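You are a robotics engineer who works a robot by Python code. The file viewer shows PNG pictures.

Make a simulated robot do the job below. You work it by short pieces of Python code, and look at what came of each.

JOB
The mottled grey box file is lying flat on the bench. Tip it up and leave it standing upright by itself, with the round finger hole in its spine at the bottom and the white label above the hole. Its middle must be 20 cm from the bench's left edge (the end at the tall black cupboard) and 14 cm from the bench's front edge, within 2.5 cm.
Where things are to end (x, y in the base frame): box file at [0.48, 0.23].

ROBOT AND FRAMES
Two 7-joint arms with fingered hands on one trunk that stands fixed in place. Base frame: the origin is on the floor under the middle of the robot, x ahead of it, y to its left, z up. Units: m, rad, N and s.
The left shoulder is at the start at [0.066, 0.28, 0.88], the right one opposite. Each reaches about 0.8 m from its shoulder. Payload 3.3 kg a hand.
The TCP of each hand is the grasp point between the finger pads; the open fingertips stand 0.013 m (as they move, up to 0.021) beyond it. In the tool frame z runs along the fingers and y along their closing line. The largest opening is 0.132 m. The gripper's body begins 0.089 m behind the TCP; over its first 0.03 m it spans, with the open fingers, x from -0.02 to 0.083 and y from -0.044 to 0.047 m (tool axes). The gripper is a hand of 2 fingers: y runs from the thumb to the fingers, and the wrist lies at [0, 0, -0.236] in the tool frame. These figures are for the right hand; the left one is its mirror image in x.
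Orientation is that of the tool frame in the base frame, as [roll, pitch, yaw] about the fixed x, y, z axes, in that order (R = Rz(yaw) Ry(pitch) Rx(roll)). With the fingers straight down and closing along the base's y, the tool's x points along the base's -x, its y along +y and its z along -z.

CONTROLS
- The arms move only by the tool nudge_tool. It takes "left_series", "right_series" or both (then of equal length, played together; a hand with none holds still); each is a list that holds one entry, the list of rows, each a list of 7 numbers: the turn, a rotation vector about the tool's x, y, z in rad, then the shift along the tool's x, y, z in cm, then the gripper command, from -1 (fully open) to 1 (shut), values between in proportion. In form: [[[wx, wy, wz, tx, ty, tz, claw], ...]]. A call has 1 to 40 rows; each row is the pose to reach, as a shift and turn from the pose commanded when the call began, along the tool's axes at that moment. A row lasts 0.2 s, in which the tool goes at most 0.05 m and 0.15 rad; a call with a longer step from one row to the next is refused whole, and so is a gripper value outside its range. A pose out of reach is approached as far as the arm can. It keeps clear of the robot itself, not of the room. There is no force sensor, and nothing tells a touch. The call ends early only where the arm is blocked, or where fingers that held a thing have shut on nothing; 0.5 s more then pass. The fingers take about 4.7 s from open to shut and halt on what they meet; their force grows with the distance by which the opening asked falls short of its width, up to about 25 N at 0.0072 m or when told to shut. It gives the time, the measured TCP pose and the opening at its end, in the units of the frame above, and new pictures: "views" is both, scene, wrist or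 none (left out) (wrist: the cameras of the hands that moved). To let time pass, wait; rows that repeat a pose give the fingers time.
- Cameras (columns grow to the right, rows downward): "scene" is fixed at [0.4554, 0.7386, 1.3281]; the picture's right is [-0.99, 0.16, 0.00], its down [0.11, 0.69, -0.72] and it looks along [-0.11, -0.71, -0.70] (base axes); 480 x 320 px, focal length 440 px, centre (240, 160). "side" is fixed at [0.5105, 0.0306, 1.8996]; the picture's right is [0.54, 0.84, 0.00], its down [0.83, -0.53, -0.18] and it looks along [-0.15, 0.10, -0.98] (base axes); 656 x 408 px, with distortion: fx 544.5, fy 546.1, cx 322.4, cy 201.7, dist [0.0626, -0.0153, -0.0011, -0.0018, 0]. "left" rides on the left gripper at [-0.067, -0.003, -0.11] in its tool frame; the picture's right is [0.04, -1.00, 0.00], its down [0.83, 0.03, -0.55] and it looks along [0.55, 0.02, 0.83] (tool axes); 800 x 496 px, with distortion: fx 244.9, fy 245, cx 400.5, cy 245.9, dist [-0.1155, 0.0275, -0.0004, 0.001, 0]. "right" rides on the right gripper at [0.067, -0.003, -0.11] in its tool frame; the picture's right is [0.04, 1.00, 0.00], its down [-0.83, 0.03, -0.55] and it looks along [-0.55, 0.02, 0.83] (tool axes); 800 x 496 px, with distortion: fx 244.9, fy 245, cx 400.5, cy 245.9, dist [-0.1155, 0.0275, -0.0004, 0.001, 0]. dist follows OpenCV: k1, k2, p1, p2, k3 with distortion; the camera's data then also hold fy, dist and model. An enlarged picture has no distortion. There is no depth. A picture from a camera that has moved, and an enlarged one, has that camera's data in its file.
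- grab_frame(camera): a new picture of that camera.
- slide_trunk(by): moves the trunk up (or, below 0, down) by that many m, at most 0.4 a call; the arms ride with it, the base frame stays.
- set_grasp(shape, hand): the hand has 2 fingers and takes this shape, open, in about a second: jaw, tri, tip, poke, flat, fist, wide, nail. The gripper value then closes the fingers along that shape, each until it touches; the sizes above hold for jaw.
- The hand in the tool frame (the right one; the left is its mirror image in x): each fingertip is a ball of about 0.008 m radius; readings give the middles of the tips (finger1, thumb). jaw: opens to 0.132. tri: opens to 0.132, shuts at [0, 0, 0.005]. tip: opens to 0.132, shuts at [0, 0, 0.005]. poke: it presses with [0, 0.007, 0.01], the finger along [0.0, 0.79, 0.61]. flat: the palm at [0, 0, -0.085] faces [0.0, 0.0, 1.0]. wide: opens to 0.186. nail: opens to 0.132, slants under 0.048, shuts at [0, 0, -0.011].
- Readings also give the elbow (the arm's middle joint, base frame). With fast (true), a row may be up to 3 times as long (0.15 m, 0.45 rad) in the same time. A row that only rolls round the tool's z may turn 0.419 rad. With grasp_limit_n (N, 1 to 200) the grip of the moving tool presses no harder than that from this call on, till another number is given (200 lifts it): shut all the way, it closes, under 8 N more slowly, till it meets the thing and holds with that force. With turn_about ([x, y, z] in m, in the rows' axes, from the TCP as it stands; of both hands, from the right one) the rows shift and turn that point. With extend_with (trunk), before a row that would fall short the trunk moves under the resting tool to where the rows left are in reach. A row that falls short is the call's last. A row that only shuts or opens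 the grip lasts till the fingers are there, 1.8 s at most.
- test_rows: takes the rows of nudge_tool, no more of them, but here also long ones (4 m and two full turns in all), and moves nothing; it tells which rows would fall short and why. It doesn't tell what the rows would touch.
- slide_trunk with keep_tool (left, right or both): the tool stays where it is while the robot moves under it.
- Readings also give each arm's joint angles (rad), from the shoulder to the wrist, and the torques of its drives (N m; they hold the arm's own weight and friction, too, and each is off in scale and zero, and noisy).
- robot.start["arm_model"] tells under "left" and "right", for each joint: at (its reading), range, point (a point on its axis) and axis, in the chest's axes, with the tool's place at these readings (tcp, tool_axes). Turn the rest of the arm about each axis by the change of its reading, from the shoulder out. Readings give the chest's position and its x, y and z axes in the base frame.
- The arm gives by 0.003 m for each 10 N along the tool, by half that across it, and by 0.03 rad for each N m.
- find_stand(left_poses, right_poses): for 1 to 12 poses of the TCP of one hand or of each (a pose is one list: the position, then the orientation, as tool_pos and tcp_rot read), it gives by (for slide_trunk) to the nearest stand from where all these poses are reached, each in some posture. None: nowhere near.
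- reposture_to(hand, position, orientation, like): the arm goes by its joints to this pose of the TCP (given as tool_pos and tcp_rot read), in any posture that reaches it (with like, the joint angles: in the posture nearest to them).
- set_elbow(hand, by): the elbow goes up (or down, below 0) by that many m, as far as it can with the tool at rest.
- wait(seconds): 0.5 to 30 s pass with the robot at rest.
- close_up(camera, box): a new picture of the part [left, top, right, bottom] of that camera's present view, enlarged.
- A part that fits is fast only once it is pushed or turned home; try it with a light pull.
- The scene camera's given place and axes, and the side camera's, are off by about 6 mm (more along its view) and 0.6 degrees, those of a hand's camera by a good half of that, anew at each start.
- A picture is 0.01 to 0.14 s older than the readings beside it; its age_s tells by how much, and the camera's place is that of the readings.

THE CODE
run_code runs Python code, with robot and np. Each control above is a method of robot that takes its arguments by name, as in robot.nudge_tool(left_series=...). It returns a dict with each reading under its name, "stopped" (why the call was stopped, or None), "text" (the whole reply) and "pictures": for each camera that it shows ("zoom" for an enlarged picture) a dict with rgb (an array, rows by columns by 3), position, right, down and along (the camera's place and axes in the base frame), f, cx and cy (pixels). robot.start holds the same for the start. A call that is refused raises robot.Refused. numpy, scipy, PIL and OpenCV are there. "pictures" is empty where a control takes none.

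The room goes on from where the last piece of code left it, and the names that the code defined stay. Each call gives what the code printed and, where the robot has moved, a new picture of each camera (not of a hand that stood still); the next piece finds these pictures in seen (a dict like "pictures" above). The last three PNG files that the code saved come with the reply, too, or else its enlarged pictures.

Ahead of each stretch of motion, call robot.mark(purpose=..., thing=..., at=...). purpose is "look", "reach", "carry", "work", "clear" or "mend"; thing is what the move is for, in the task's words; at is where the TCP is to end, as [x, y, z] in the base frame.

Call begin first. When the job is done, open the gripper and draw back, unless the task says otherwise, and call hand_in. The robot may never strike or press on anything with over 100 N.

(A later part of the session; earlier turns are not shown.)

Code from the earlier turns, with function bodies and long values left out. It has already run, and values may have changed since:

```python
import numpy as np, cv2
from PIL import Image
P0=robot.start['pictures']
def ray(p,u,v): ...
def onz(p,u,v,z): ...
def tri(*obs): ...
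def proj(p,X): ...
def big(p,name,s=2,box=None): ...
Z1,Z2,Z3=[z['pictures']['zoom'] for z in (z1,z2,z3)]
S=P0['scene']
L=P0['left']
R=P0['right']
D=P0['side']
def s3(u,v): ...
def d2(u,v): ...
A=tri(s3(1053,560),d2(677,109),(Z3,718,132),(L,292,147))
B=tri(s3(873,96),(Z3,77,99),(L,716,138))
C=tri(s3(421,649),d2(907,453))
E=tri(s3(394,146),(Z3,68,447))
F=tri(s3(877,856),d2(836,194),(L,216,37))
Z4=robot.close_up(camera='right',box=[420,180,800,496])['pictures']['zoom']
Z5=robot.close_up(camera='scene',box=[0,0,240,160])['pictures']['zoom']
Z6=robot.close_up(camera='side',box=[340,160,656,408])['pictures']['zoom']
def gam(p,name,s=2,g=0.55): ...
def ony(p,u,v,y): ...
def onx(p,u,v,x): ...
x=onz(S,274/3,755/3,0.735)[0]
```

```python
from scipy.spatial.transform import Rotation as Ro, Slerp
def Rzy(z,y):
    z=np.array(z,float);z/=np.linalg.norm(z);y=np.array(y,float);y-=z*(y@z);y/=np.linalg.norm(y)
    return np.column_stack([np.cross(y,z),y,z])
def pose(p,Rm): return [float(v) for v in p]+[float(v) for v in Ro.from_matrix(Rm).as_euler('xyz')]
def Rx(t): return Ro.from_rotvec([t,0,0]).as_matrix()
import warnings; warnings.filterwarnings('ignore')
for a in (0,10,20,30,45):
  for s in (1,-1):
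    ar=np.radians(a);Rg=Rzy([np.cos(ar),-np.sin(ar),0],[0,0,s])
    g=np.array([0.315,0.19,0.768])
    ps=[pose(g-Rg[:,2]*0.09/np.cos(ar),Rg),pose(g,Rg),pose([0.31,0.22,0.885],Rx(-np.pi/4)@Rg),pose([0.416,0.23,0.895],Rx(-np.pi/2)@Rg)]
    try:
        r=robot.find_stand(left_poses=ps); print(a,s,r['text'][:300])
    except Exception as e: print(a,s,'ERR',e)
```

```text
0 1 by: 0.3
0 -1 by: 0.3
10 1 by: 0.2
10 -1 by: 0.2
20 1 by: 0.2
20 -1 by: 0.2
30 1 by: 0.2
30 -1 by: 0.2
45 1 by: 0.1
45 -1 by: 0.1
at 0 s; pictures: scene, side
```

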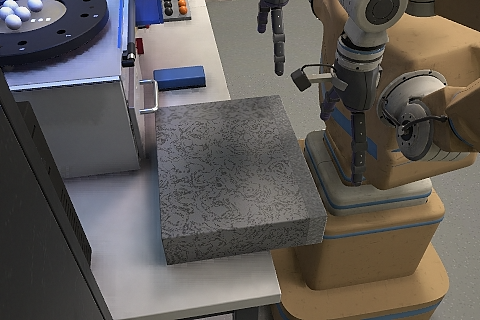

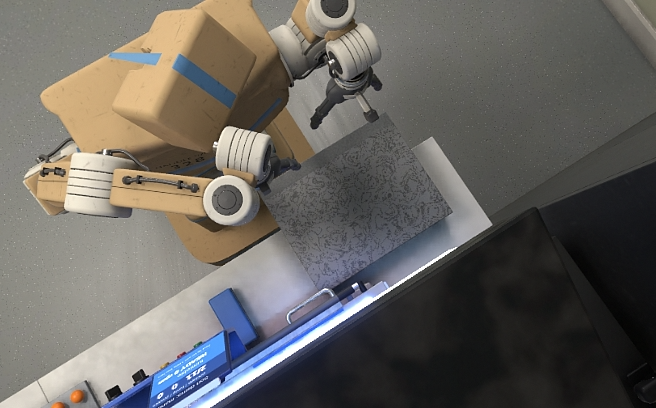

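```python
from scipy.optimize import least_squares
AM=robot.start['arm_model']
def rot(ax,t):
    K=np.array([[0,-ax[2],ax[1]],[ax[2],0,-ax[0]],[-ax[1],ax[0],0]]);return np.eye(3)+np.sin(t)*K+(1-np.cos(t))*K@K
MM={h:{k:np.array(v,float) for k,v in AM[h].items()} for h in AM}
for h in MM: MM[h]['axis']/=np.linalg.norm(MM[h]['axis'],axis=1)[:,None]
def fk(h,q,ch):
    m=MM[h];Rm=ch[1].copy();t=ch[0].copy();pts=[]
    for i in range(7):
        p=m['point'][i];pts.append(Rm@p+t)
        Ri=rot(m['axis'][i],q[i]-m['at'][i]);t=t+Rm@(p-Ri@p);Rm=Rm@Ri
    return Rm@m['tcp']+t,Rm@m['tool_axes'].T,np.array(pts)
def chest(r): return (np.array(r['chest position']),np.array(r['chest axes']).T)
st=robot.start
for h in ('left','right'):
    p,Rm,pts=fk(h,st[h+'_joint angles'],chest(st));print(p,Rm,pts,sep='\n')
def ik(h,p,Rt,ch,q0,w=0.003):
    lo,hi=MM[h]['range'].T
    def f(q):
        a,b,_=fk(h,q,ch);return np.r_[(a-p)*3,Ro.from_matrix(b@Rt.T).as_rotvec(),w*(q-q0)]
    s=least_squares(f,np.clip(q0,lo+1e-3,hi-1e-3),bounds=(lo,hi));return s.x,np.linalg.norm(s.fun[:6])
# pedestal
print('ped',tri((S,1000/3,625/3),(L,950/2,365/2)),tri((S,965/3,690/3),(L,900/2,310/2)))
for u,v in ((765,75),(765,138),(920,50),(765,8)):
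    print([onz(R,u/2,v/2,z) for z in (0.3,0.45,0.6)])
```

```text
[0.2149 0.2682 0.8674]
[[-1.      0.0014  0.0022]
 [ 0.0015  1.      0.0006]
 [-0.0022  0.0006 -1.    ]]
[[0.0665 0.2138 0.88  ]
 [0.0666 0.2798 0.8799]
 [0.0546 0.3325 0.9486]
 [0.0421 0.438  1.1249]
 [0.1465 0.2675 1.1238]
 [0.2144 0.2681 1.1037]
 [0.2145 0.2681 1.0488]]
[0.2776 0.0407 0.9135]
[[-1.     -0.001  -0.0001]
 [-0.0009  1.     -0.0002]
 [ 0.0001 -0.0003 -1.    ]]
[[ 0.0665 -0.2145  0.88  ]
 [ 0.0666 -0.2806  0.88  ]
 [ 0.1023 -0.2504  0.9537]
 [ 0.1996 -0.1602  1.111 ]
 [ 0.3271 -0.0091  1.1415]
 [ 0.2775  0.0408  1.1498]
 [ 0.2775  0.0407  1.0949]]
ped (array([0.1374, 0.137 , 0.5488]), [0.0047, 0.0047]) (array([0.1808, 0.1832, 0.5355]), [0.001, 0.001])
[array([ 0.0986, -0.0092,  0.3   ]), array([0.1226, 0.0009, 0.45  ]), array([0.1467, 0.011 , 0.6   ])]
[array([ 0.1654, -0.0083,  0.3   ]), array([0.1755, 0.0016, 0.45  ]), array([0.1857, 0.0116, 0.6   ])]
[array([0.0648, 0.172 , 0.3   ]), array([0.0958, 0.1445, 0.45  ]), array([0.1269, 0.117 , 0.6   ])]
[array([ 0.0341, -0.0102,  0.3   ]), array([0.0715, 0.0002, 0.45  ]), array([0.1089, 0.0105, 0.6   ])]
at 0 s; pictures: none, as the robot has not moved
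```

```python
def tool(r,h): return np.array(r[h+'_tool_pos']),Ro.from_euler('xyz',r[h+'_tcp_rot']).as_matrix()
pL,RL=tool(st,'left')
def intool(u,v,x):
    o,d=ray(L,u/2,v/2);o=RL.T@(o-pL);d=RL.T@d;return o+d*(x-o[0])/d[0]
print('cam',RL.T@(L['position']-pL))
for n,u,v,x in [('tip',545,478,0),('tip',1077,460,0),('dj',509,496,-0.01),('dj',1108,476,-0.01),('mj',482,589,-0.012),('mj',1126,570,-0.012),('root',570,850,-0.012),('root',1045,835,-0.012),
  ('in',572,480,0),('in',560,540,0),('in',552,595,0),('in',590,690,0),('in',617,790,0),('in',1045,460,0),('in',1057,520,0),('in',1060,600,0),('in',1025,680,0),('in',990,780,0),('out',447,635,0),('out',460,820,0),('out',1178,620,0),('out',1168,830,0)]:
    print(n,intool(u,v,x))
Z7=robot.close_up(camera='side',box=[295,50,395,135])['pictures']['zoom']
Z8=robot.close_up(camera='scene',box=[270,50,420,200])['pictures']['zoom']
Z9=robot.close_up(camera='left',box=[190,200,630,470])['pictures']['zoom']
gam(Z7,'a.png');gam(Z8,'b.png',3);gam(Z9,'c.png')
```

```text
cam [-0.0669 -0.0026 -0.1124]
tip [ 0.      0.0715 -0.0002]
tip [ 0.     -0.075  -0.0006]
dj [-0.01    0.0659 -0.0243]
dj [-0.01   -0.0679 -0.0246]
mj [-0.012   0.0537 -0.0561]
mj [-0.012  -0.0536 -0.0561]
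root [-0.012   0.0233 -0.0944]
root [-0.012  -0.025  -0.0937]
in [ 0.      0.0628 -0.0019]
in [ 0.      0.0552 -0.0281]
in [ 0.      0.0496 -0.0456]
in [ 0.      0.0341 -0.0671]
in [ 0.      0.025  -0.0828]
in [ 0.     -0.0661 -0.0001]
in [ 0.     -0.0577 -0.0267]
in [ 0.     -0.0479 -0.0507]
in [ 0.     -0.0351 -0.0672]
in [ 0.     -0.025  -0.0823]
out [ 0.      0.0666 -0.056 ]
out [ 0.      0.0455 -0.0876]
out [ 0.     -0.0674 -0.0572]
out [ 0.     -0.0454 -0.0902]
at 0 s; pictures: a.png, b.png, c.png
```

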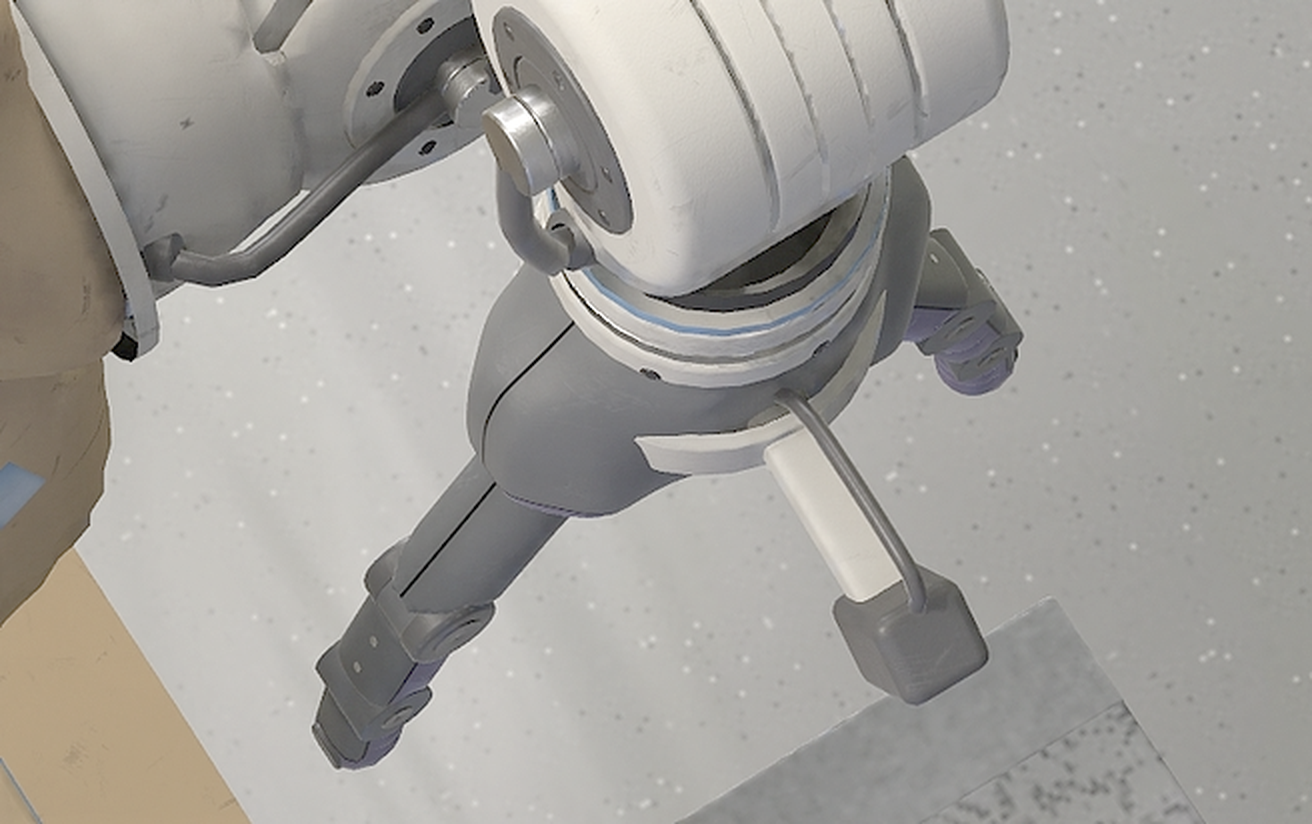

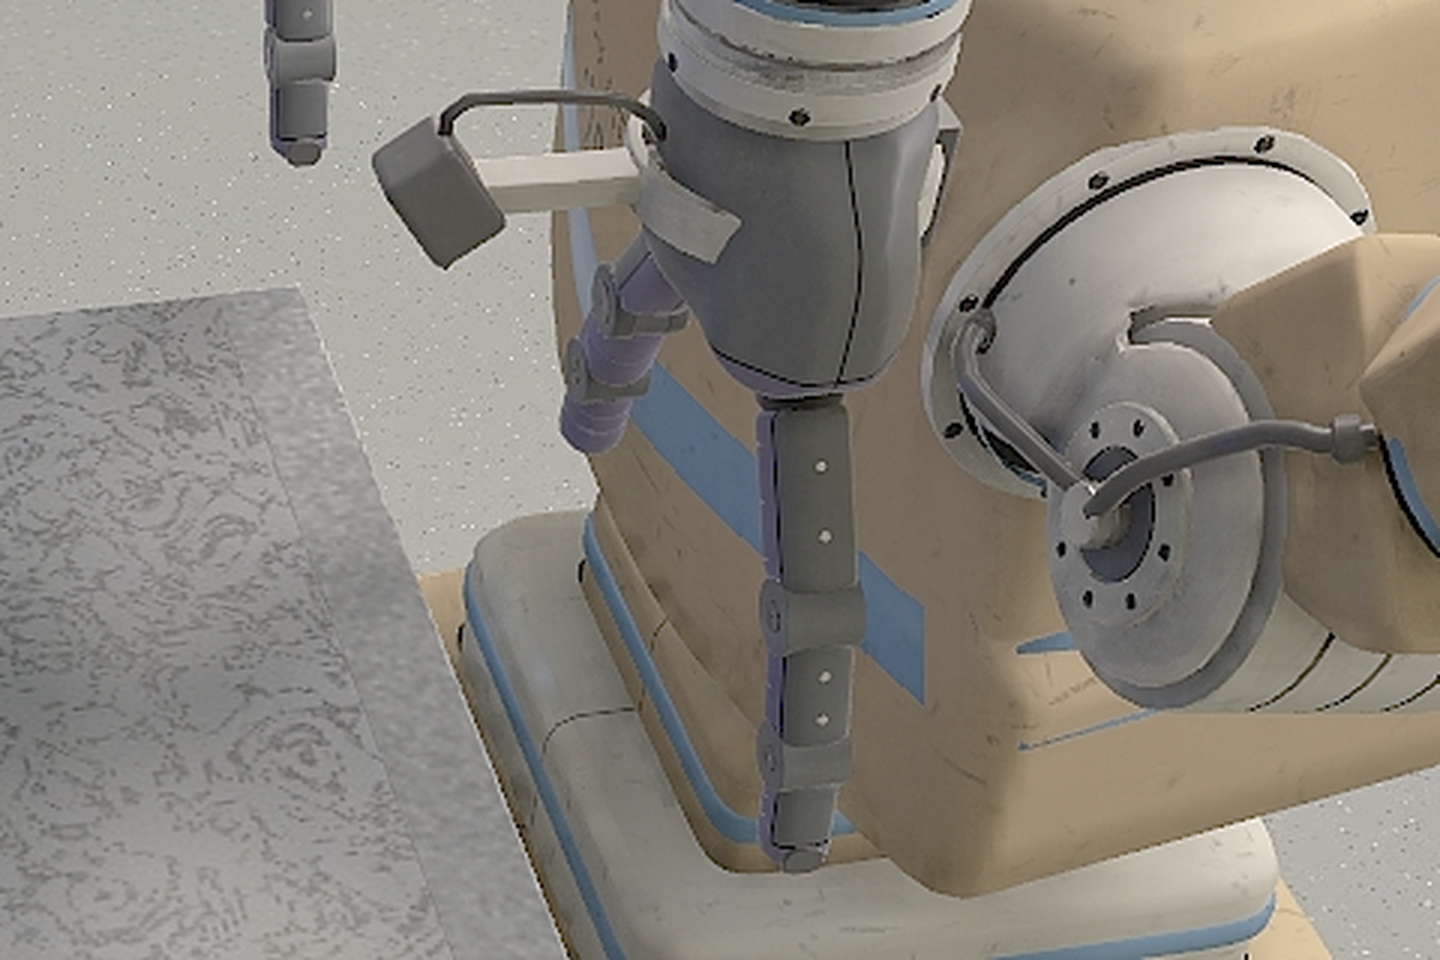

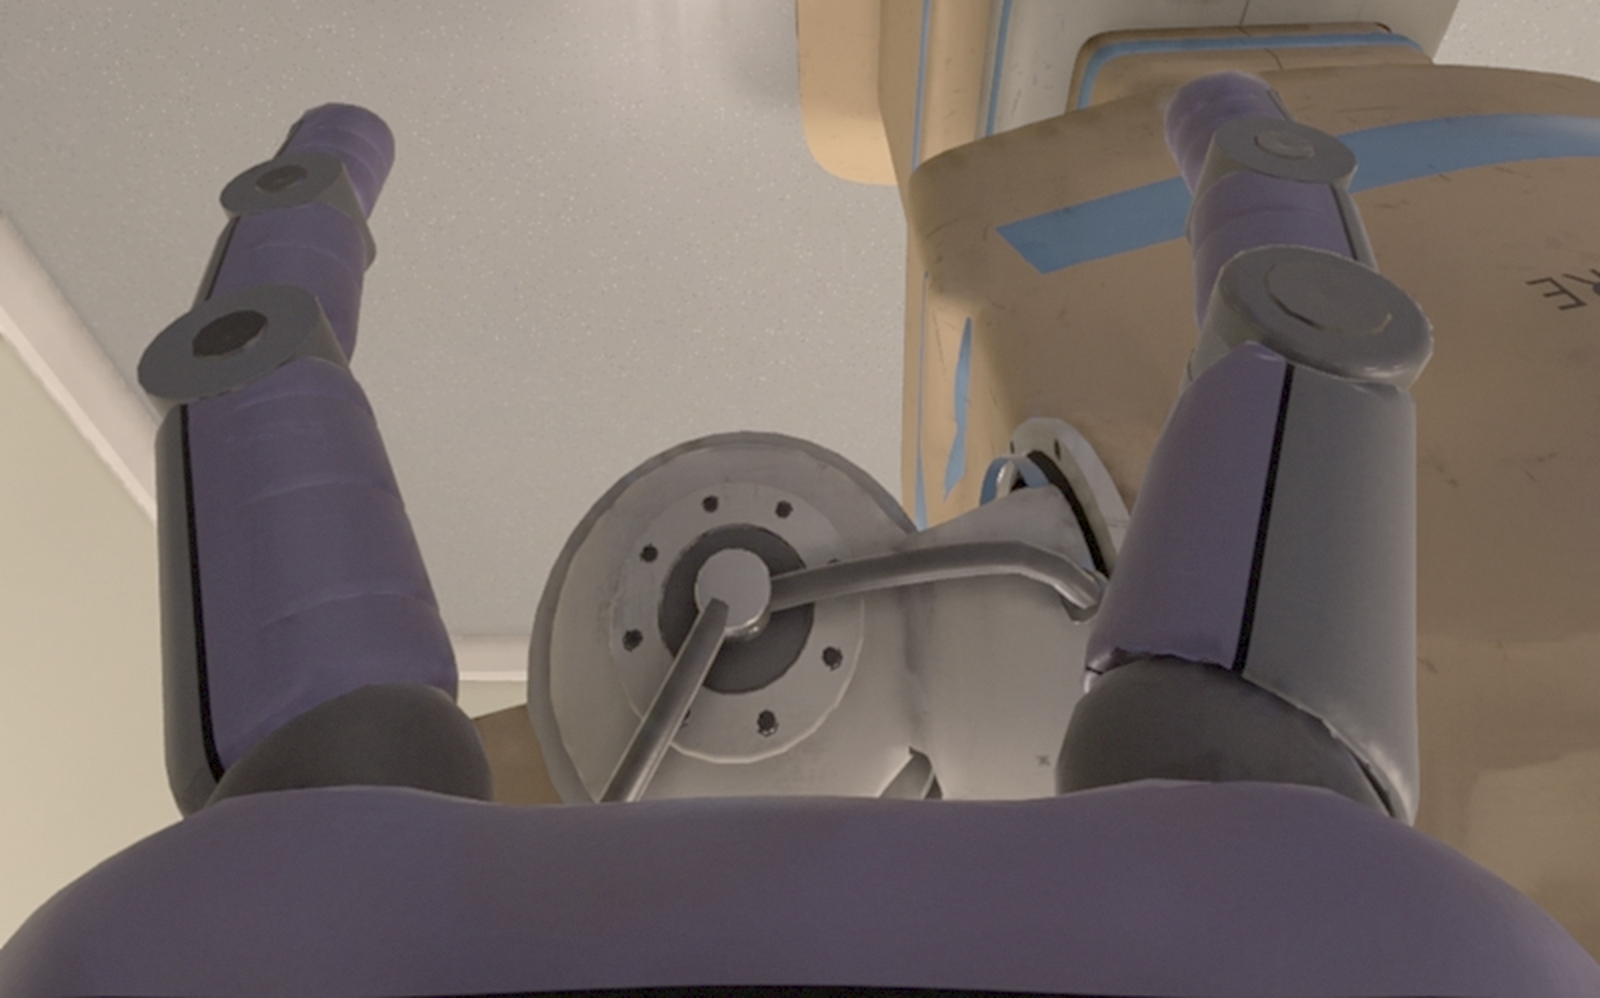

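```python
rng=np.random.default_rng(0)
lo,hi=MM['left']['range'].T
def margin(q): return np.minimum(q-lo,hi-q)
ch3=(np.array([0.0,0.0,1.18]),np.eye(3))
np.set_printoptions(precision=3,suppress=True,linewidth=200)
for a in (15,):
  for s in (1,-1):
    ar=np.radians(a);Rg=Rzy([np.cos(ar),-np.sin(ar),0],[0,0,s]);g=np.array([0.31,0.19,0.768])
    sols=[]
    for k in range(40):
        q,e=ik('left',g,Rg,ch3,rng.uniform(lo,hi),w=0.001)
        if e<2e-3: sols.append(q)
    sols.sort(key=lambda q:fk('left',q,ch3)[2][3][0])
    print(a,s)
    for q in sols:
        qq=q;ok=True;mm=9
        for t in np.linspace(0,1,9)[1:]:
            p=g+np.array([0.1*t**3,0.04*t,0.135*np.sin(t*np.pi/2)])
            qq,e=ik('left',p,Rx(-t*np.pi/2)@Rg,ch3,qq);ok&=e<3e-3;mm=min(mm,margin(qq).min())
        print(q,fk('left',q,ch3)[2][3],'->',qq,ok,round(mm,2))
```

```text
15 1
[-0.632  0.009 -0.044  1.661 -0.256  0.521 -0.147] [-0.131  0.28   0.929] -> [-0.425 -0.325  0.196  1.853 -0.385  0.383  1.294] True 0.08
[-0.63   0.049 -0.104  1.664 -0.173  0.526 -0.107] [-0.131  0.291  0.929] -> [-0.434 -0.281  0.139  1.856 -0.31   0.391  1.322] True 0.12
[-0.629  0.064 -0.126  1.665 -0.142  0.528 -0.092] [-0.131  0.294  0.929] -> [-0.436 -0.265  0.118  1.857 -0.282  0.393  1.333] True 0.14
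[-0.614  0.147 -0.252  1.666  0.032  0.531 -0.009] [-0.126  0.315  0.928] -> [-0.443 -0.171 -0.     1.861 -0.119  0.402  1.394] True 0.23
[-0.606 -0.169  0.223  1.632 -0.616  0.47  -0.32 ] [-0.124  0.236  0.928] -> [-0.401 -0.401  0.303  1.845 -0.521  0.367  1.243] True 0.0
[-0.552  0.289 -0.493  1.655  0.349  0.512  0.143] [-0.109  0.349  0.927] -> [-0.423  0.009 -0.223  1.86   0.194  0.399  1.513] True 0.41
[-0.515 -0.347  0.536  1.576 -0.983  0.362 -0.494] [-0.098  0.194  0.926] -> [-0.401 -0.401  0.303  1.845 -0.521  0.367  1.243] True 0.0
[-0.468 -0.401  0.655  1.551 -1.102  0.311 -0.549] [-0.086  0.181  0.925] -> [-0.401 -0.401  0.303  1.845 -0.521  0.367  1.243] True 0.0
[-0.314  0.491 -1.026  1.586  0.924  0.384  0.419] [-0.051  0.395  0.921] -> [-0.24   0.335 -0.724  1.818  0.825  0.307  1.748] True 0.55
[ 0.054  0.537 -1.697  1.456  1.453  0.1    0.649] [0.029 0.404 0.917] -> [ 0.124  0.515 -1.352  1.727  1.402  0.092  1.936] True 0.0
[ 0.064  0.535 -1.716  1.452  1.466  0.09   0.654] [0.031 0.404 0.917] -> [ 0.124  0.515 -1.352  1.727  1.402  0.092  1.936] True 0.0
[ 0.064  0.535 -1.716  1.452  1.466  0.09   0.654] [0.031 0.404 0.917] -> [ 0.124  0.515 -1.352  1.727  1.402  0.092  1.936] True 0.0
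15 -1
[-0.632  0.    -0.032  1.66  -0.273  0.52   2.986] [-0.131  0.278  0.929] -> [ 0.4   -0.119  0.315  0.035 -1.466  1.366  3.002] False 0.0
[-0.632  0.016 -0.056  1.661 -0.24   0.522  3.002] [-0.131  0.282  0.929] -> [ 0.4   -0.119  0.315  0.035 -1.466  1.366  3.002] False 0.0
[-0.632  0.016 -0.056  1.661 -0.24   0.522  3.002] [-0.131  0.282  0.929] -> [ 0.4   -0.119  0.315  0.035 -1.466  1.366  3.002] False 0.0
[-0.632  0.016 -0.056  1.661 -0.24   0.522  3.002] [-0.131  0.282  0.929] -> [ 0.4   -0.119  0.315  0.035 -1.466  1.366  3.002] False 0.0
[-0.609 -0.16   0.208  1.634 -0.597  0.474  2.831] [-0.124  0.238  0.928] -> [ 0.4   -0.119  0.315  0.035 -1.466  1.366  3.002] False 0.0
[-0.574 -0.251  0.357  1.61  -0.782  0.429  2.742] [-0.114  0.216  0.927] -> [ 0.4   -0.119  0.315  0.035 -1.466  1.366  3.002] False 0.0
[-0.554  0.286 -0.487  1.656  0.341  0.513 -3.002] [-0.11   0.349  0.927] -> [-0.424  0.004 -0.218  1.86   0.186  0.399 -1.632] True 0.17
[-0.482  0.378 -0.678  1.637  0.569  0.48  -2.892] [-0.091  0.37   0.925] -> [-0.379  0.136 -0.394  1.851  0.425  0.379 -1.542] True 0.27
[-0.47   0.389 -0.706  1.633  0.6    0.474 -2.878] [-0.088  0.373  0.924] -> [-0.37   0.154 -0.419  1.849  0.459  0.375 -1.529] True 0.29
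[-0.468 -0.401  0.654  1.551 -1.101  0.311  2.593] [-0.086  0.181  0.925] -> [ 0.4   -0.119  0.315  0.035 -1.466  1.366  3.002] False 0.0
[-0.468 -0.401  0.654  1.551 -1.101  0.311  2.593] [-0.086  0.181  0.925] -> [ 0.4   -0.119  0.315  0.035 -1.466  1.366  3.002] False 0.0
[-0.325  0.486 -1.005  1.59   0.905  0.391 -2.732] [-0.054  0.394  0.921] -> [-0.25   0.325 -0.704  1.821  0.802  0.313 -1.402] True 0.42
[-0.24   0.518 -1.164  1.562  1.048  0.336 -2.666] [-0.034  0.401  0.92 ] -> [-0.167  0.397 -0.863  1.8    0.971  0.267 -1.342] True 0.41
[-0.199  0.528 -1.238  1.549  1.109  0.308 -2.637] [-0.026  0.403  0.919] -> [-0.124  0.425 -0.939  1.79   1.045  0.243 -1.317] True 0.34
[-0.043  0.545 -1.519  1.494  1.327  0.188 -2.542] [0.008 0.406 0.918] -> [ 0.053  0.5   -1.237  1.746  1.309  0.137 -1.232] True 0.09
[ 0.048  0.537 -1.685  1.458  1.445  0.106 -2.495] [0.027 0.404 0.917] -> [ 0.124  0.515 -1.352  1.728  1.402  0.092 -1.206] True 0.0
[ 0.064  0.535 -1.716  1.451  1.466  0.09  -2.487] [0.031 0.404 0.917] -> [ 0.124  0.515 -1.352  1.728  1.402  0.092 -1.206] True 0.0
[ 0.064  0.535 -1.716  1.452  1.466  0.09  -2.487] [0.031 0.404 0.917] -> [ 0.124  0.515 -1.352  1.728  1.402  0.092 -1.206] True 0.0
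[ 0.064  0.535 -1.716  1.451  1.466  0.09  -2.487] [0.031 0.404 0.917] -> [ 0.124  0.515 -1.352  1.728  1.402  0.092 -1.206] True 0.0
[ 0.064  0.535 -1.716  1.451  1.466  0.09  -2.487] [0.031 0.404 0.917] -> [ 0.124  0.515 -1.352  1.728  1.402  0.092 -1.206] True 0.0
at 0 s; pictures: none, as the robot has not moved
```

```python
robot.mark(purpose='reach',thing='box file',at=[0.31,0.19,0.768])
r=robot.slide_trunk(by=0.3)
print(r['text'])
```

```text
time_s: 4.1
left_tool_pos: [0.2182, 0.2701, 1.1647]
left_tcp_rot: [-3.138, 0.0, 3.14]
left_finger_gap: 0.1317
left_shape: jaw
left_fingertips: [[0.0002, 0.0745, 0.0045], [0.0004, -0.0748, 0.0051]]
left_joint angles: [0.075, 2.557, 0.831, 2.244, -1.08, 1.178, -1.688]
left_joint torques: [3.76, 3.41, 2.15, -4.49, -0.1, 0.09, -0.08]
left_elbow: [0.0306, 0.4208, 1.437]
right_tool_pos: [0.2458, 0.0415, 1.2452]
right_tcp_rot: [3.139, 0.133, 3.141]
right_finger_gap: 0.1317
right_shape: jaw
right_fingertips: [[-0.0007, 0.0741, 0.0048], [0.0007, -0.0736, 0.0041]]
right_joint angles: [2.745, -0.342, -2.199, 0.946, 1.48, 1.838, -2.278]
right_joint torques: [9.98, 10.06, 1.24, -5.42, -0.06, 0.13, -0.12]
right_elbow: [0.1514, -0.1621, 1.4207]
trunk travel left (down, up): [-0.465, 0.296]
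chest position: [0.0091, 0.0025, 1.1843]
chest axes: [[0.9995, 0.0, -0.0307], [0.0, 1.0, -0.0016], [0.0307, 0.0016, 0.9995]]
the right hand was carried 0.034 m aside
at 4 s; pictures: scene, right, left, side
```

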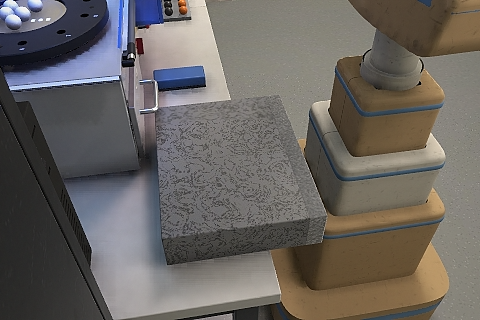

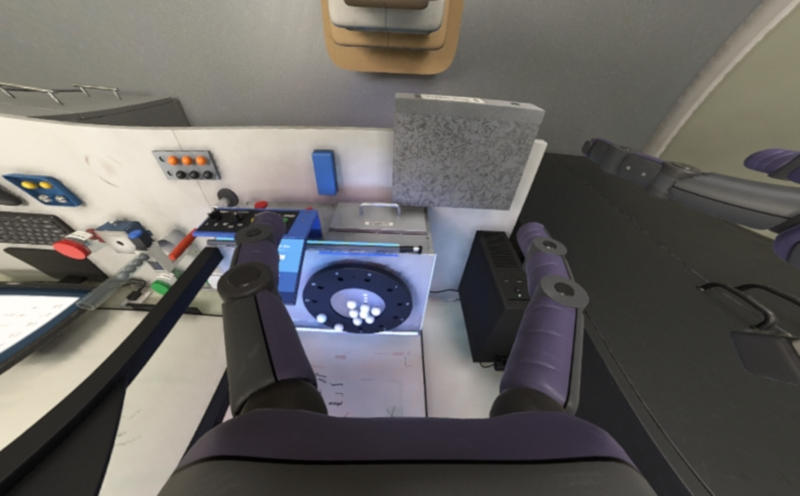

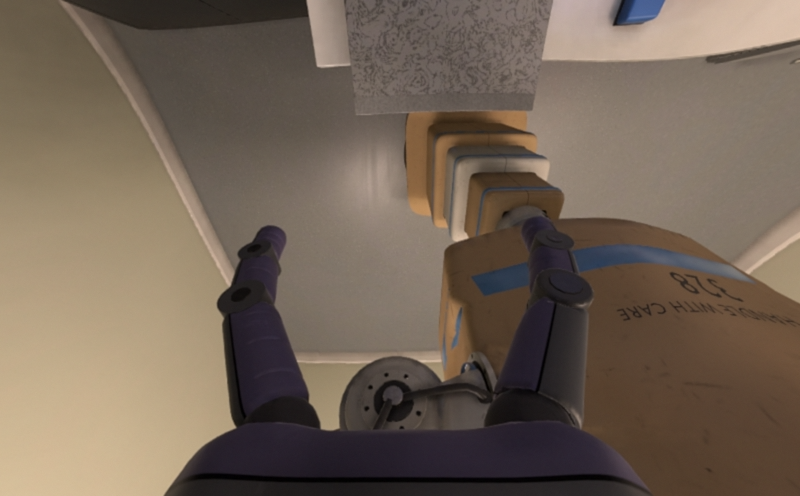

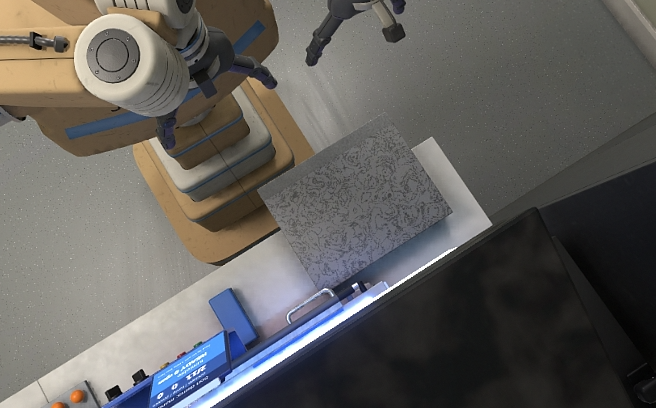

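```python
r1=r;P1=dict(seen)
Y1=robot.close_up(camera='right',box=[340,80,580,260])['pictures']['zoom']
Y2=robot.close_up(camera='left',box=[295,0,555,135])['pictures']['zoom']
Y3=robot.close_up(camera='side',box=[245,100,505,310])['pictures']['zoom']
gam(Y1,'a.png',2,0.8);gam(Y2,'b.png',2,0.8);gam(Y3,'c.png',2,0.8)
```

```text
at 4 s; pictures: a.png, b.png, c.png
```

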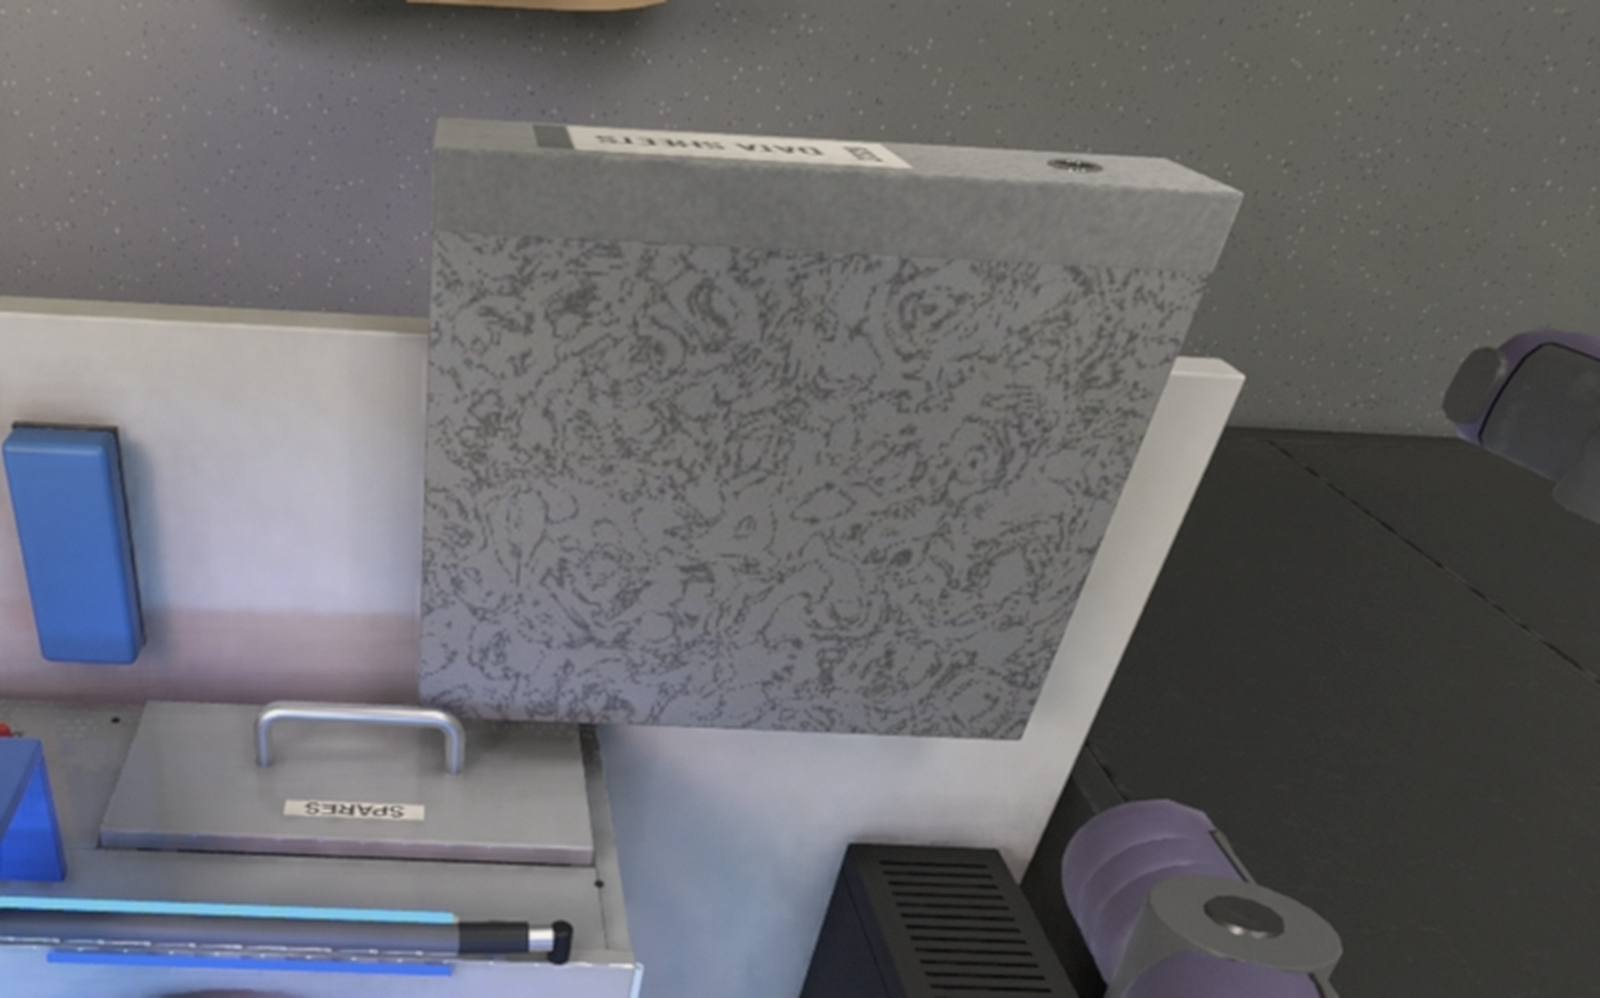

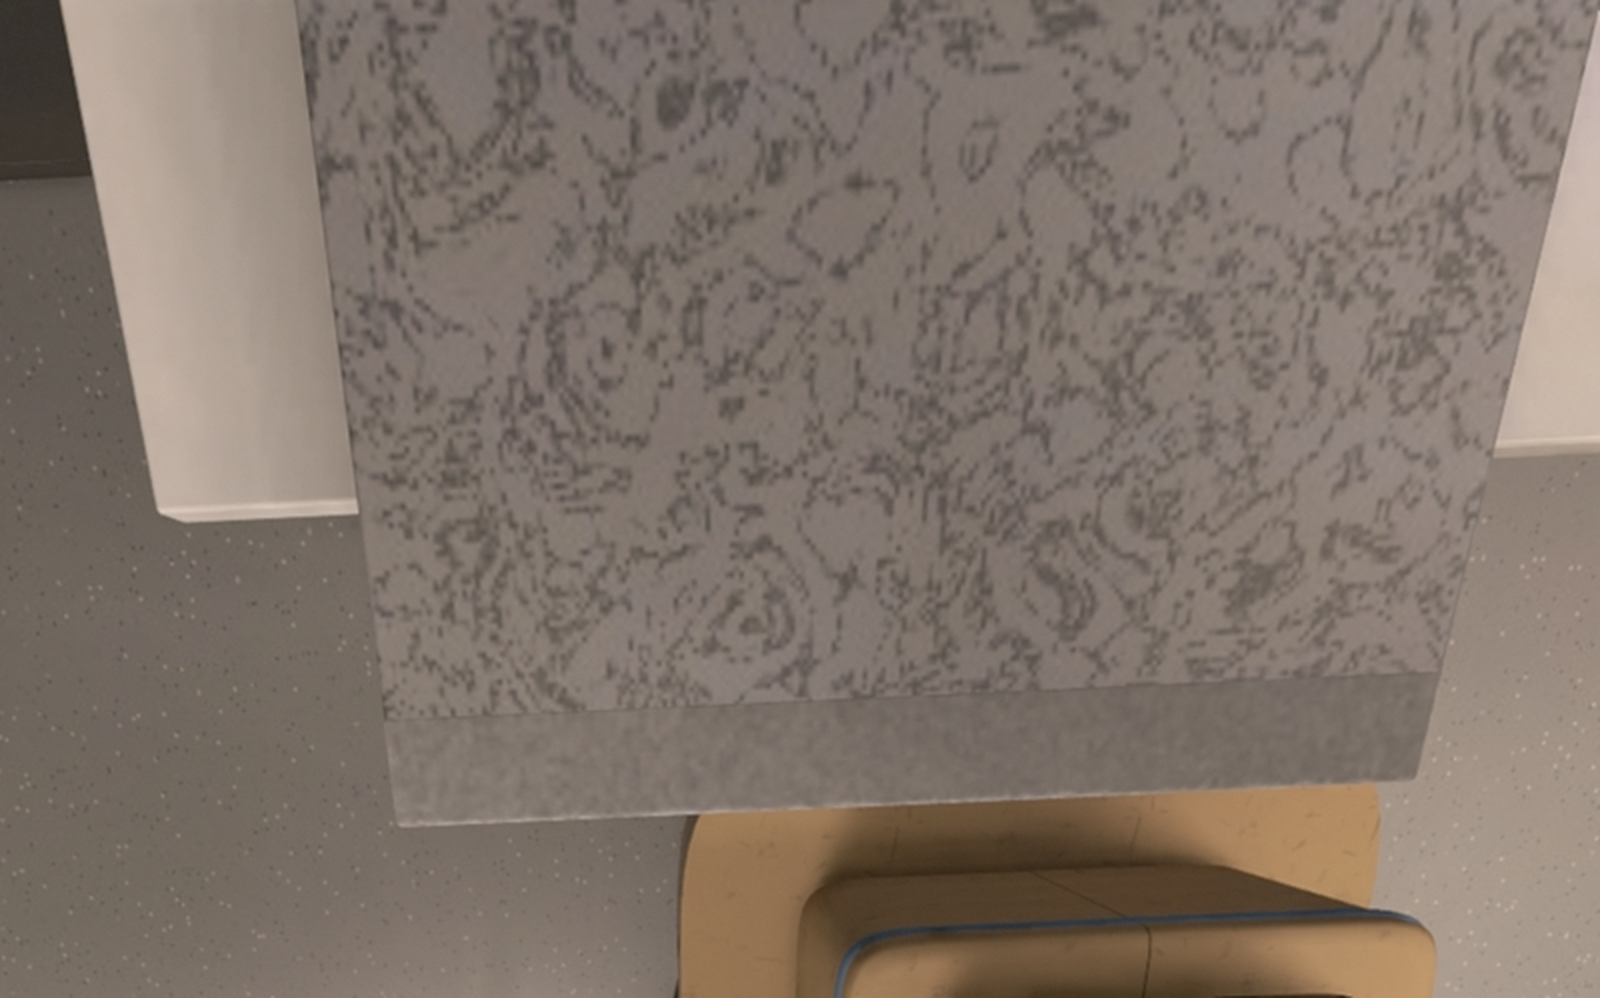

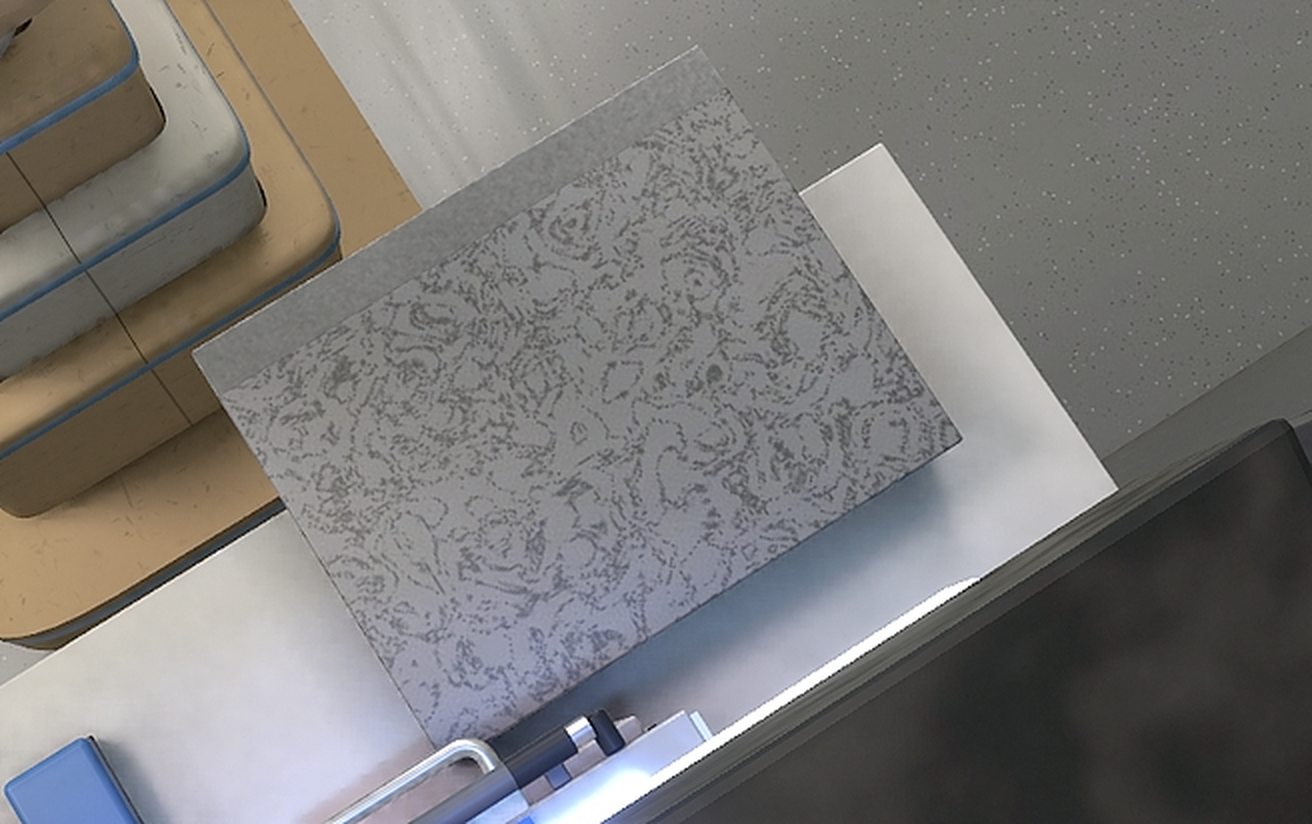

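```python
def corr(p,c):
    q=dict(p);Rc=np.column_stack([p['right'],p['down'],p['along']])
    q['position']=np.array(p['position'])+Rc@c[:3];Rn=Rc@Ro.from_rotvec(c[3:]).as_matrix()
    q['right'],q['down'],q['along']=Rn.T;return q
# corner code: (a: 0 spine 1 back, h: 0 left(+y) 1 right, n: 0 under 1 top)
OBS=[('scene',Z1,3,{(0,0,1):(1055,560),(0,1,1):(873,96),(1,0,1):(421,649),(1,0,0):(441,749),(0,0,0):(1034,662),'bc':(877,856),'h1':(935,655),'bar':(790,335)}),
('side',Y3,2,{(0,0,1):(698,45),(0,1,1):(192,351),(1,0,1):(963,440),'bc':(881,143),'h1':(470,748),'bar':(578,730),'spot':(714,373)}),
('right',Z3,1,{(0,0,1):(718,132),(0,1,1):(77,99),(1,1,1):(68,447),(0,1,0):(79,81)}),
('right',Y1,2,{(0,0,1):(1243,192),(0,1,1):(434,148),(1,0,1):(1022,740),(0,1,0):(438,117),(0,0,0):(1165,158),'bc':(1245,377),'h1':(449,721),'bar':(541,938),'spot':(903,555)}),
('left',L,2,{(0,0,1):(584,297),(0,1,1):(1431,277),'bc':(432,72)}),
('left',Y2,2,{(0,0,1):(400,827),(0,1,1):(1416,779),'bc':(158,511),'spot':(674,103)})]
OBS[0][3]['spot']=(643,441)
OBS[0][3].pop('h1');OBS[0][3].pop('bar');OBS.append(('scene',Z5,3,{'h1':(932,655),'bar':(790,335)}))
cams=['scene','side','right','left'];free=['bc','h1','bar','spot']
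def boxpt(b,k):
    x,y,z,yaw,dA,dH,dN=b;c,s=np.cos(yaw),np.sin(yaw)
    return np.array([x,y,z])+k[0]*dA*np.array([c,s,0])+k[1]*dH*np.array([s,-c,0])+np.array([0,0,k[2]*dN])
def BA(OBS):
    def res(v):
        b=v[:7];C=v[7:31].reshape(4,6);Fp=v[31:].reshape(-1,3);o=[]
        for cam,p,s,d in OBS:
            q=corr(p,C[cams.index(cam)])
            for k,uv in d.items():
                X=Fp[free.index(k)] if isinstance(k,str) else boxpt(b,k)
                oo,dd=ray(q,uv[0]/s,uv[1]/s);e=X-oo;o+=list((e-dd*(e@dd))/0.001)
        for i in range(4):
            k=1 if i<2 else 0.55
            o+=list(C[i]/(k*np.array([.004,.004,.008,.007,.007,.007])))
        o+=[(Fp[0,2]-b[2])/0.0005,(Fp[3,2]-b[2]-b[6])/0.0005,(Fp[0,0]-0.34)/0.004,(Fp[0,1]-0.43)/0.004]
        return np.array(o)
    v0=np.r_[0.254,0.348,0.735,0,0.25,0.32,0.065,np.zeros(24),0.34,0.43,0.735,0.5,0.05,0.81,0.52,0.09,0.95,0.42,0.26,0.8]
    s=least_squares(res,v0);sd=np.sqrt(np.diag(np.linalg.inv(s.jac.T@s.jac)))
    return s.x,sd,np.abs(s.fun).max()
np.set_printoptions(precision=4)
v,sd,mx=BA(OBS);print(v[:7],sd[:7],mx);print(v[7:31].reshape(4,6));print(v[31:].reshape(-1,3))
CC=dict(zip(cams,v[7:31].reshape(4,6)))
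q=corr(Y1,CC['right']);print('case',onz(q,848/2,845/2,v[2]),onz(q,998/2,850/2,v[2]))
np.set_printoptions(precision=3)
ch=chest(r1);q0=np.array(r1['left_joint angles'])
ar=np.radians(15);Rg=Rzy([np.cos(ar),-np.sin(ar),0],[0,0,1]);g=np.array([0.31,0.19,0.768])
for pt in (g-Rg[:,2]*0.10,g-Rg[:,2]*0.12+[0,0,0.1]):
    q1,e=ik('left',pt,Rg,ch,np.array([-0.55,0.35,-0.6,1.65,0.5,0.5,0.2]));print(pt,q1,e)
    for t in np.linspace(0,1,11):
        p,Rm,pts=fk('left',q0+(q1-q0)*t,ch);print(round(t,1),p,Rm[:,2],'elbow',pts[3],'wrist',pts[5])
```

```text
[ 0.2517  0.3492  0.7214 -0.0024  0.2538  0.3189  0.0705] [0.0016 0.0016 0.0027 0.0027 0.0011 0.0011 0.0011] 1.6015776818941763
[[ 0.0008  0.0032 -0.0039 -0.0048  0.0058  0.008 ]
 [-0.0003  0.001  -0.0019 -0.0046 -0.0021 -0.0051]
 [-0.0005  0.0004 -0.0041  0.0016 -0.     -0.0017]
 [-0.001  -0.0004  0.0019  0.0062 -0.0053 -0.0027]]
[[0.3395 0.4262 0.7214]
 [0.5038 0.045  0.7996]
 [0.5235 0.0877 0.9448]
 [0.4067 0.2571 0.792 ]]
case [0.6329 0.3048 0.7214] [0.6323 0.402  0.7214]
[0.213 0.216 0.768] [-0.741  0.388 -0.59   1.64   0.572  0.746  0.236] 4.704647350193919e-06
0.0 [0.216 0.269 1.167] [ 0.003 -0.003 -1.   ] elbow [0.033 0.424 1.439] wrist [0.215 0.27  1.404]
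0.1 [0.241 0.254 1.155] [-0.059 -0.322 -0.945] elbow [0.055 0.478 1.399] wrist [0.255 0.331 1.378]
0.2 [0.269 0.247 1.142] [-0.081 -0.604 -0.793] elbow [0.069 0.521 1.346] wrist [0.288 0.39  1.33 ]
0.3 [0.298 0.249 1.125] [-0.044 -0.818 -0.573] elbow [0.073 0.553 1.283] wrist [0.309 0.442 1.26 ]
0.4 [0.324 0.259 1.096] [ 0.057 -0.943 -0.329] elbow [0.064 0.57  1.217] wrist [0.311 0.482 1.174]
0.5 [0.343 0.273 1.054] [ 0.212 -0.972 -0.102] elbow [0.044 0.571 1.151] wrist [0.293 0.503 1.078]
0.6 [0.348 0.286 0.999] [ 0.4   -0.914  0.07 ] elbow [0.013 0.558 1.09 ] wrist [0.254 0.502 0.982]
0.7 [0.337 0.291 0.934] [ 0.593 -0.788  0.165] elbow [-0.026  0.53   1.039] wrist [0.197 0.477 0.895]
0.8 [0.308 0.282 0.868] [ 0.764 -0.62   0.177] elbow [-0.068  0.489  1.001] wrist [0.128 0.429 0.827]
0.9 [0.265 0.257 0.81 ] [ 0.892 -0.436  0.116] elbow [-0.111  0.437  0.977] wrist [0.054 0.36  0.783]
1.0 [0.213 0.216 0.768] [ 0.966 -0.259 -0.   ] elbow [-0.149  0.377  0.97 ] wrist [-0.015  0.277  0.768]
[0.194 0.221 0.868] [-0.989  0.575 -0.617  2.115  0.623  0.6    0.085] 1.2830014568443043e-05
0.0 [0.216 0.269 1.167] [ 0.003 -0.003 -1.   ] elbow [0.033 0.424 1.439] wrist [0.215 0.27  1.404]
0.1 [0.231 0.257 1.138] [-0.103 -0.275 -0.956] elbow [0.061 0.474 1.402] wrist [0.255 0.322 1.363]
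0.2 [0.243 0.243 1.109] [-0.175 -0.534 -0.827] elbow [0.079 0.515 1.352] wrist [0.284 0.369 1.305]
0.3 [0.252 0.228 1.084] [-0.19  -0.754 -0.629] elbow [0.084 0.546 1.294] wrist [0.297 0.407 1.233]
0.4 [0.26  0.217 1.06 ] [-0.131 -0.911 -0.391] elbow [0.075 0.566 1.233] wrist [0.291 0.432 1.152]
0.5 [0.266 0.21  1.036] [ 0.005 -0.989 -0.151] elbow [0.052 0.572 1.173] wrist [0.265 0.443 1.072]
0.6 [0.269 0.208 1.009] [ 0.204 -0.978  0.05 ] elbow [0.016 0.566 1.119] wrist [0.221 0.439 0.997]
0.7 [0.266 0.211 0.977] [ 0.437 -0.881  0.179] elbow [-0.029  0.547  1.076] wrist [0.163 0.419 0.935]
0.8 [0.254 0.216 0.942] [ 0.668 -0.713  0.212] elbow [-0.079  0.517  1.046] wrist [0.097 0.385 0.892]
0.9 [0.231 0.221 0.904] [ 0.855 -0.496  0.148] elbow [-0.13   0.475  1.031] wrist [0.028 0.338 0.869]
1.0 [0.194 0.221 0.868] [ 0.966 -0.259  0.   ] elbow [-0.177  0.426  1.031] wrist [-0.034  0.282  0.868]
at 4 s; pictures: none, as the robot has not moved
```

```python
g=np.array([0.305,0.185,0.757])
pt=np.array([0.19,0.216,0.855])
q1,e=ik('left',pt,Rg,ch,np.array([-0.8,0.55,-0.65,2.05,0.65,0.6,0.1]));print(q1,e)
robot.mark(purpose='reach',thing='box file',at=g.tolist())
ps=pose(pt,Rg)
r=robot.reposture_to(hand='left',position=ps[:3],orientation=ps[3:],like=q1.tolist())
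print(r['text'])
```

```text
[-0.94   0.571 -0.682  2.05   0.679  0.623  0.107] 1.7071193881217512e-06
Traceback (most recent call last):
  File "code13", line 7, in <module>
    r=robot.reposture_to(hand='left',position=ps[:3],orientation=ps[3:],like=q1.tolist())
Refused: it found no way there; nothing moved
at 4 s; pictures: scene, side
```

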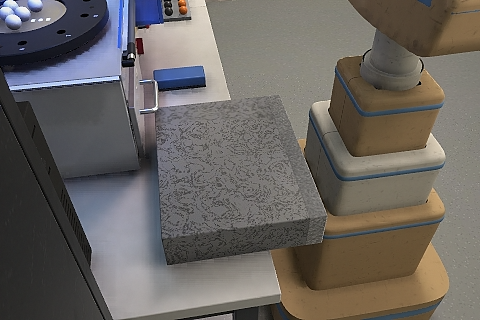

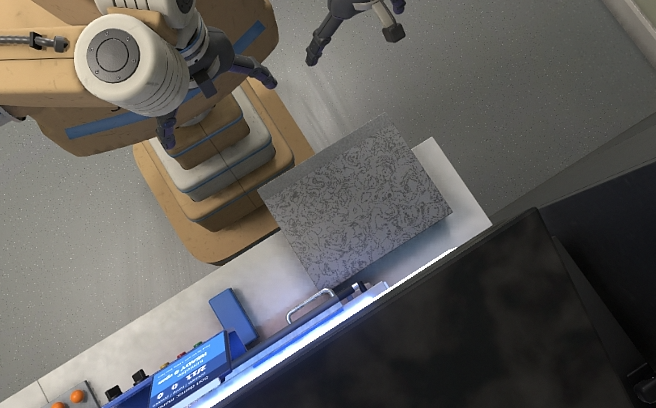

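```python
def rows_from(p0,R0,poses,claw):
    out=[]
    for i,(p,Rm) in enumerate(poses):
        c=claw[i] if hasattr(claw,'__len__') else claw
        out.append([float(x) for x in np.r_[Ro.from_matrix(R0.T@Rm).as_rotvec(),100*R0.T@(np.array(p)-p0),c]])
    return out
def steps(p0,R0,poses):
    ps=[(p0,R0)]+list(poses)
    return max(np.linalg.norm(b[0]-a[0]) for a,b in zip(ps,ps[1:])),max(Ro.from_matrix(a[1].T@b[1]).magnitude() for a,b in zip(ps,ps[1:]))
p0,R0=tool(r1,'left')
def ease(t): return 0.5*t+0.5*(3*t*t-2*t**3)
pre=np.array([0.205,0.212,0.757])
qe,e=ik('left',pre,Rg,ch,np.array([-0.7,0.4,-0.6,1.6,0.55,0.75,0.2]))
poses=[]
N=24
for t in ease(np.linspace(0,1,N+1)[1:]):
    p,Rm,pts=fk('left',q0+(qe-q0)*t,ch)
    p=p+np.array([-0.055*np.exp(-((t-0.83)/0.16)**2)*min(1,(1-t)/0.1),0,0])
    poses.append((p,Rm))
    print(round(t,2),p,'low tip',p+Rm@np.array([0,-0.075,0.005]),'cam',p+Rm@np.array([-0.07,0,-0.11]))
print(steps(p0,R0,poses))
tr=robot.test_rows(left_series=[rows_from(p0,R0,poses,-1)]);print(tr['text'])
```

```text
0.02 [0.222 0.265 1.165] low tip [0.225 0.19  1.166] cam [0.293 0.277 1.273]
0.05 [0.229 0.26  1.161] low tip [0.236 0.186 1.169] cam [0.302 0.286 1.266]
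0.08 [0.238 0.256 1.158] low tip [0.25  0.183 1.174] cam [0.312 0.297 1.257]
0.12 [0.248 0.252 1.155] low tip [0.266 0.183 1.178] cam [0.323 0.309 1.245]
0.16 [0.259 0.249 1.151] low tip [0.284 0.185 1.181] cam [0.333 0.323 1.228]
0.2 [0.272 0.248 1.146] low tip [0.305 0.191 1.182] cam [0.343 0.338 1.208]
0.25 [0.286 0.249 1.139] low tip [0.328 0.201 1.179] cam [0.351 0.353 1.183]
0.3 [0.3   0.252 1.13 ] low tip [0.351 0.214 1.172] cam [0.357 0.367 1.153]
0.35 [0.315 0.257 1.118] low tip [0.373 0.232 1.158] cam [0.359 0.38  1.118]
0.4 [0.328 0.265 1.101] low tip [0.393 0.252 1.137] cam [0.357 0.39  1.08 ]
0.45 [0.339 0.273 1.08 ] low tip [0.409 0.272 1.109] cam [0.35  0.396 1.039]
0.5 [0.347 0.282 1.055] low tip [0.419 0.292 1.073] cam [0.338 0.398 0.996]
0.55 [0.349 0.29  1.025] low tip [0.421 0.31  1.031] cam [0.319 0.396 0.954]
0.6 [0.344 0.297 0.993] low tip [0.414 0.323 0.986] cam [0.294 0.387 0.914]
0.65 [0.33  0.3   0.958] low tip [0.395 0.331 0.938] cam [0.261 0.374 0.876]
0.7 [0.307 0.3   0.924] low tip [0.366 0.333 0.891] cam [0.221 0.356 0.844]
0.75 [0.28  0.297 0.891] low tip [0.331 0.329 0.846] cam [0.18  0.335 0.816]
0.8 [0.254 0.29  0.86 ] low tip [0.297 0.319 0.806] cam [0.143 0.311 0.794]
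0.84 [0.233 0.279 0.832] low tip [0.268 0.305 0.771] cam [0.115 0.285 0.778]
0.88 [0.219 0.267 0.809] low tip [0.246 0.287 0.742] cam [0.096 0.259 0.767]
0.92 [0.216 0.253 0.79 ] low tip [0.235 0.267 0.719] cam [0.09  0.234 0.76 ]
0.95 [0.217 0.238 0.776] low tip [0.23  0.247 0.702] cam [0.09  0.211 0.757]
0.98 [0.212 0.224 0.765] low tip [0.221 0.228 0.69 ] cam [0.087 0.19  0.756]
1.0 [0.205 0.212 0.757] low tip [0.21  0.211 0.682] cam [0.081 0.173 0.757]
(np.float64(0.043271123120029044), 0.22325101111815368)
left hand would fall short: row 18, 19, 20, 21, 22, 23, 24 (row 18: joint 3, 4 at its end (1 is at the shoulder); short by 0.02 m and 2.915 rad; another posture of the arm reaches the last pose; with extend_with the robot looks for a place from which the rows are in reach)
left fingertips at the last pose, as now bent (base frame): [[0.208, 0.211, 0.833], [0.208, 0.211, 0.684]]
at 4 s; pictures: scene, side
```

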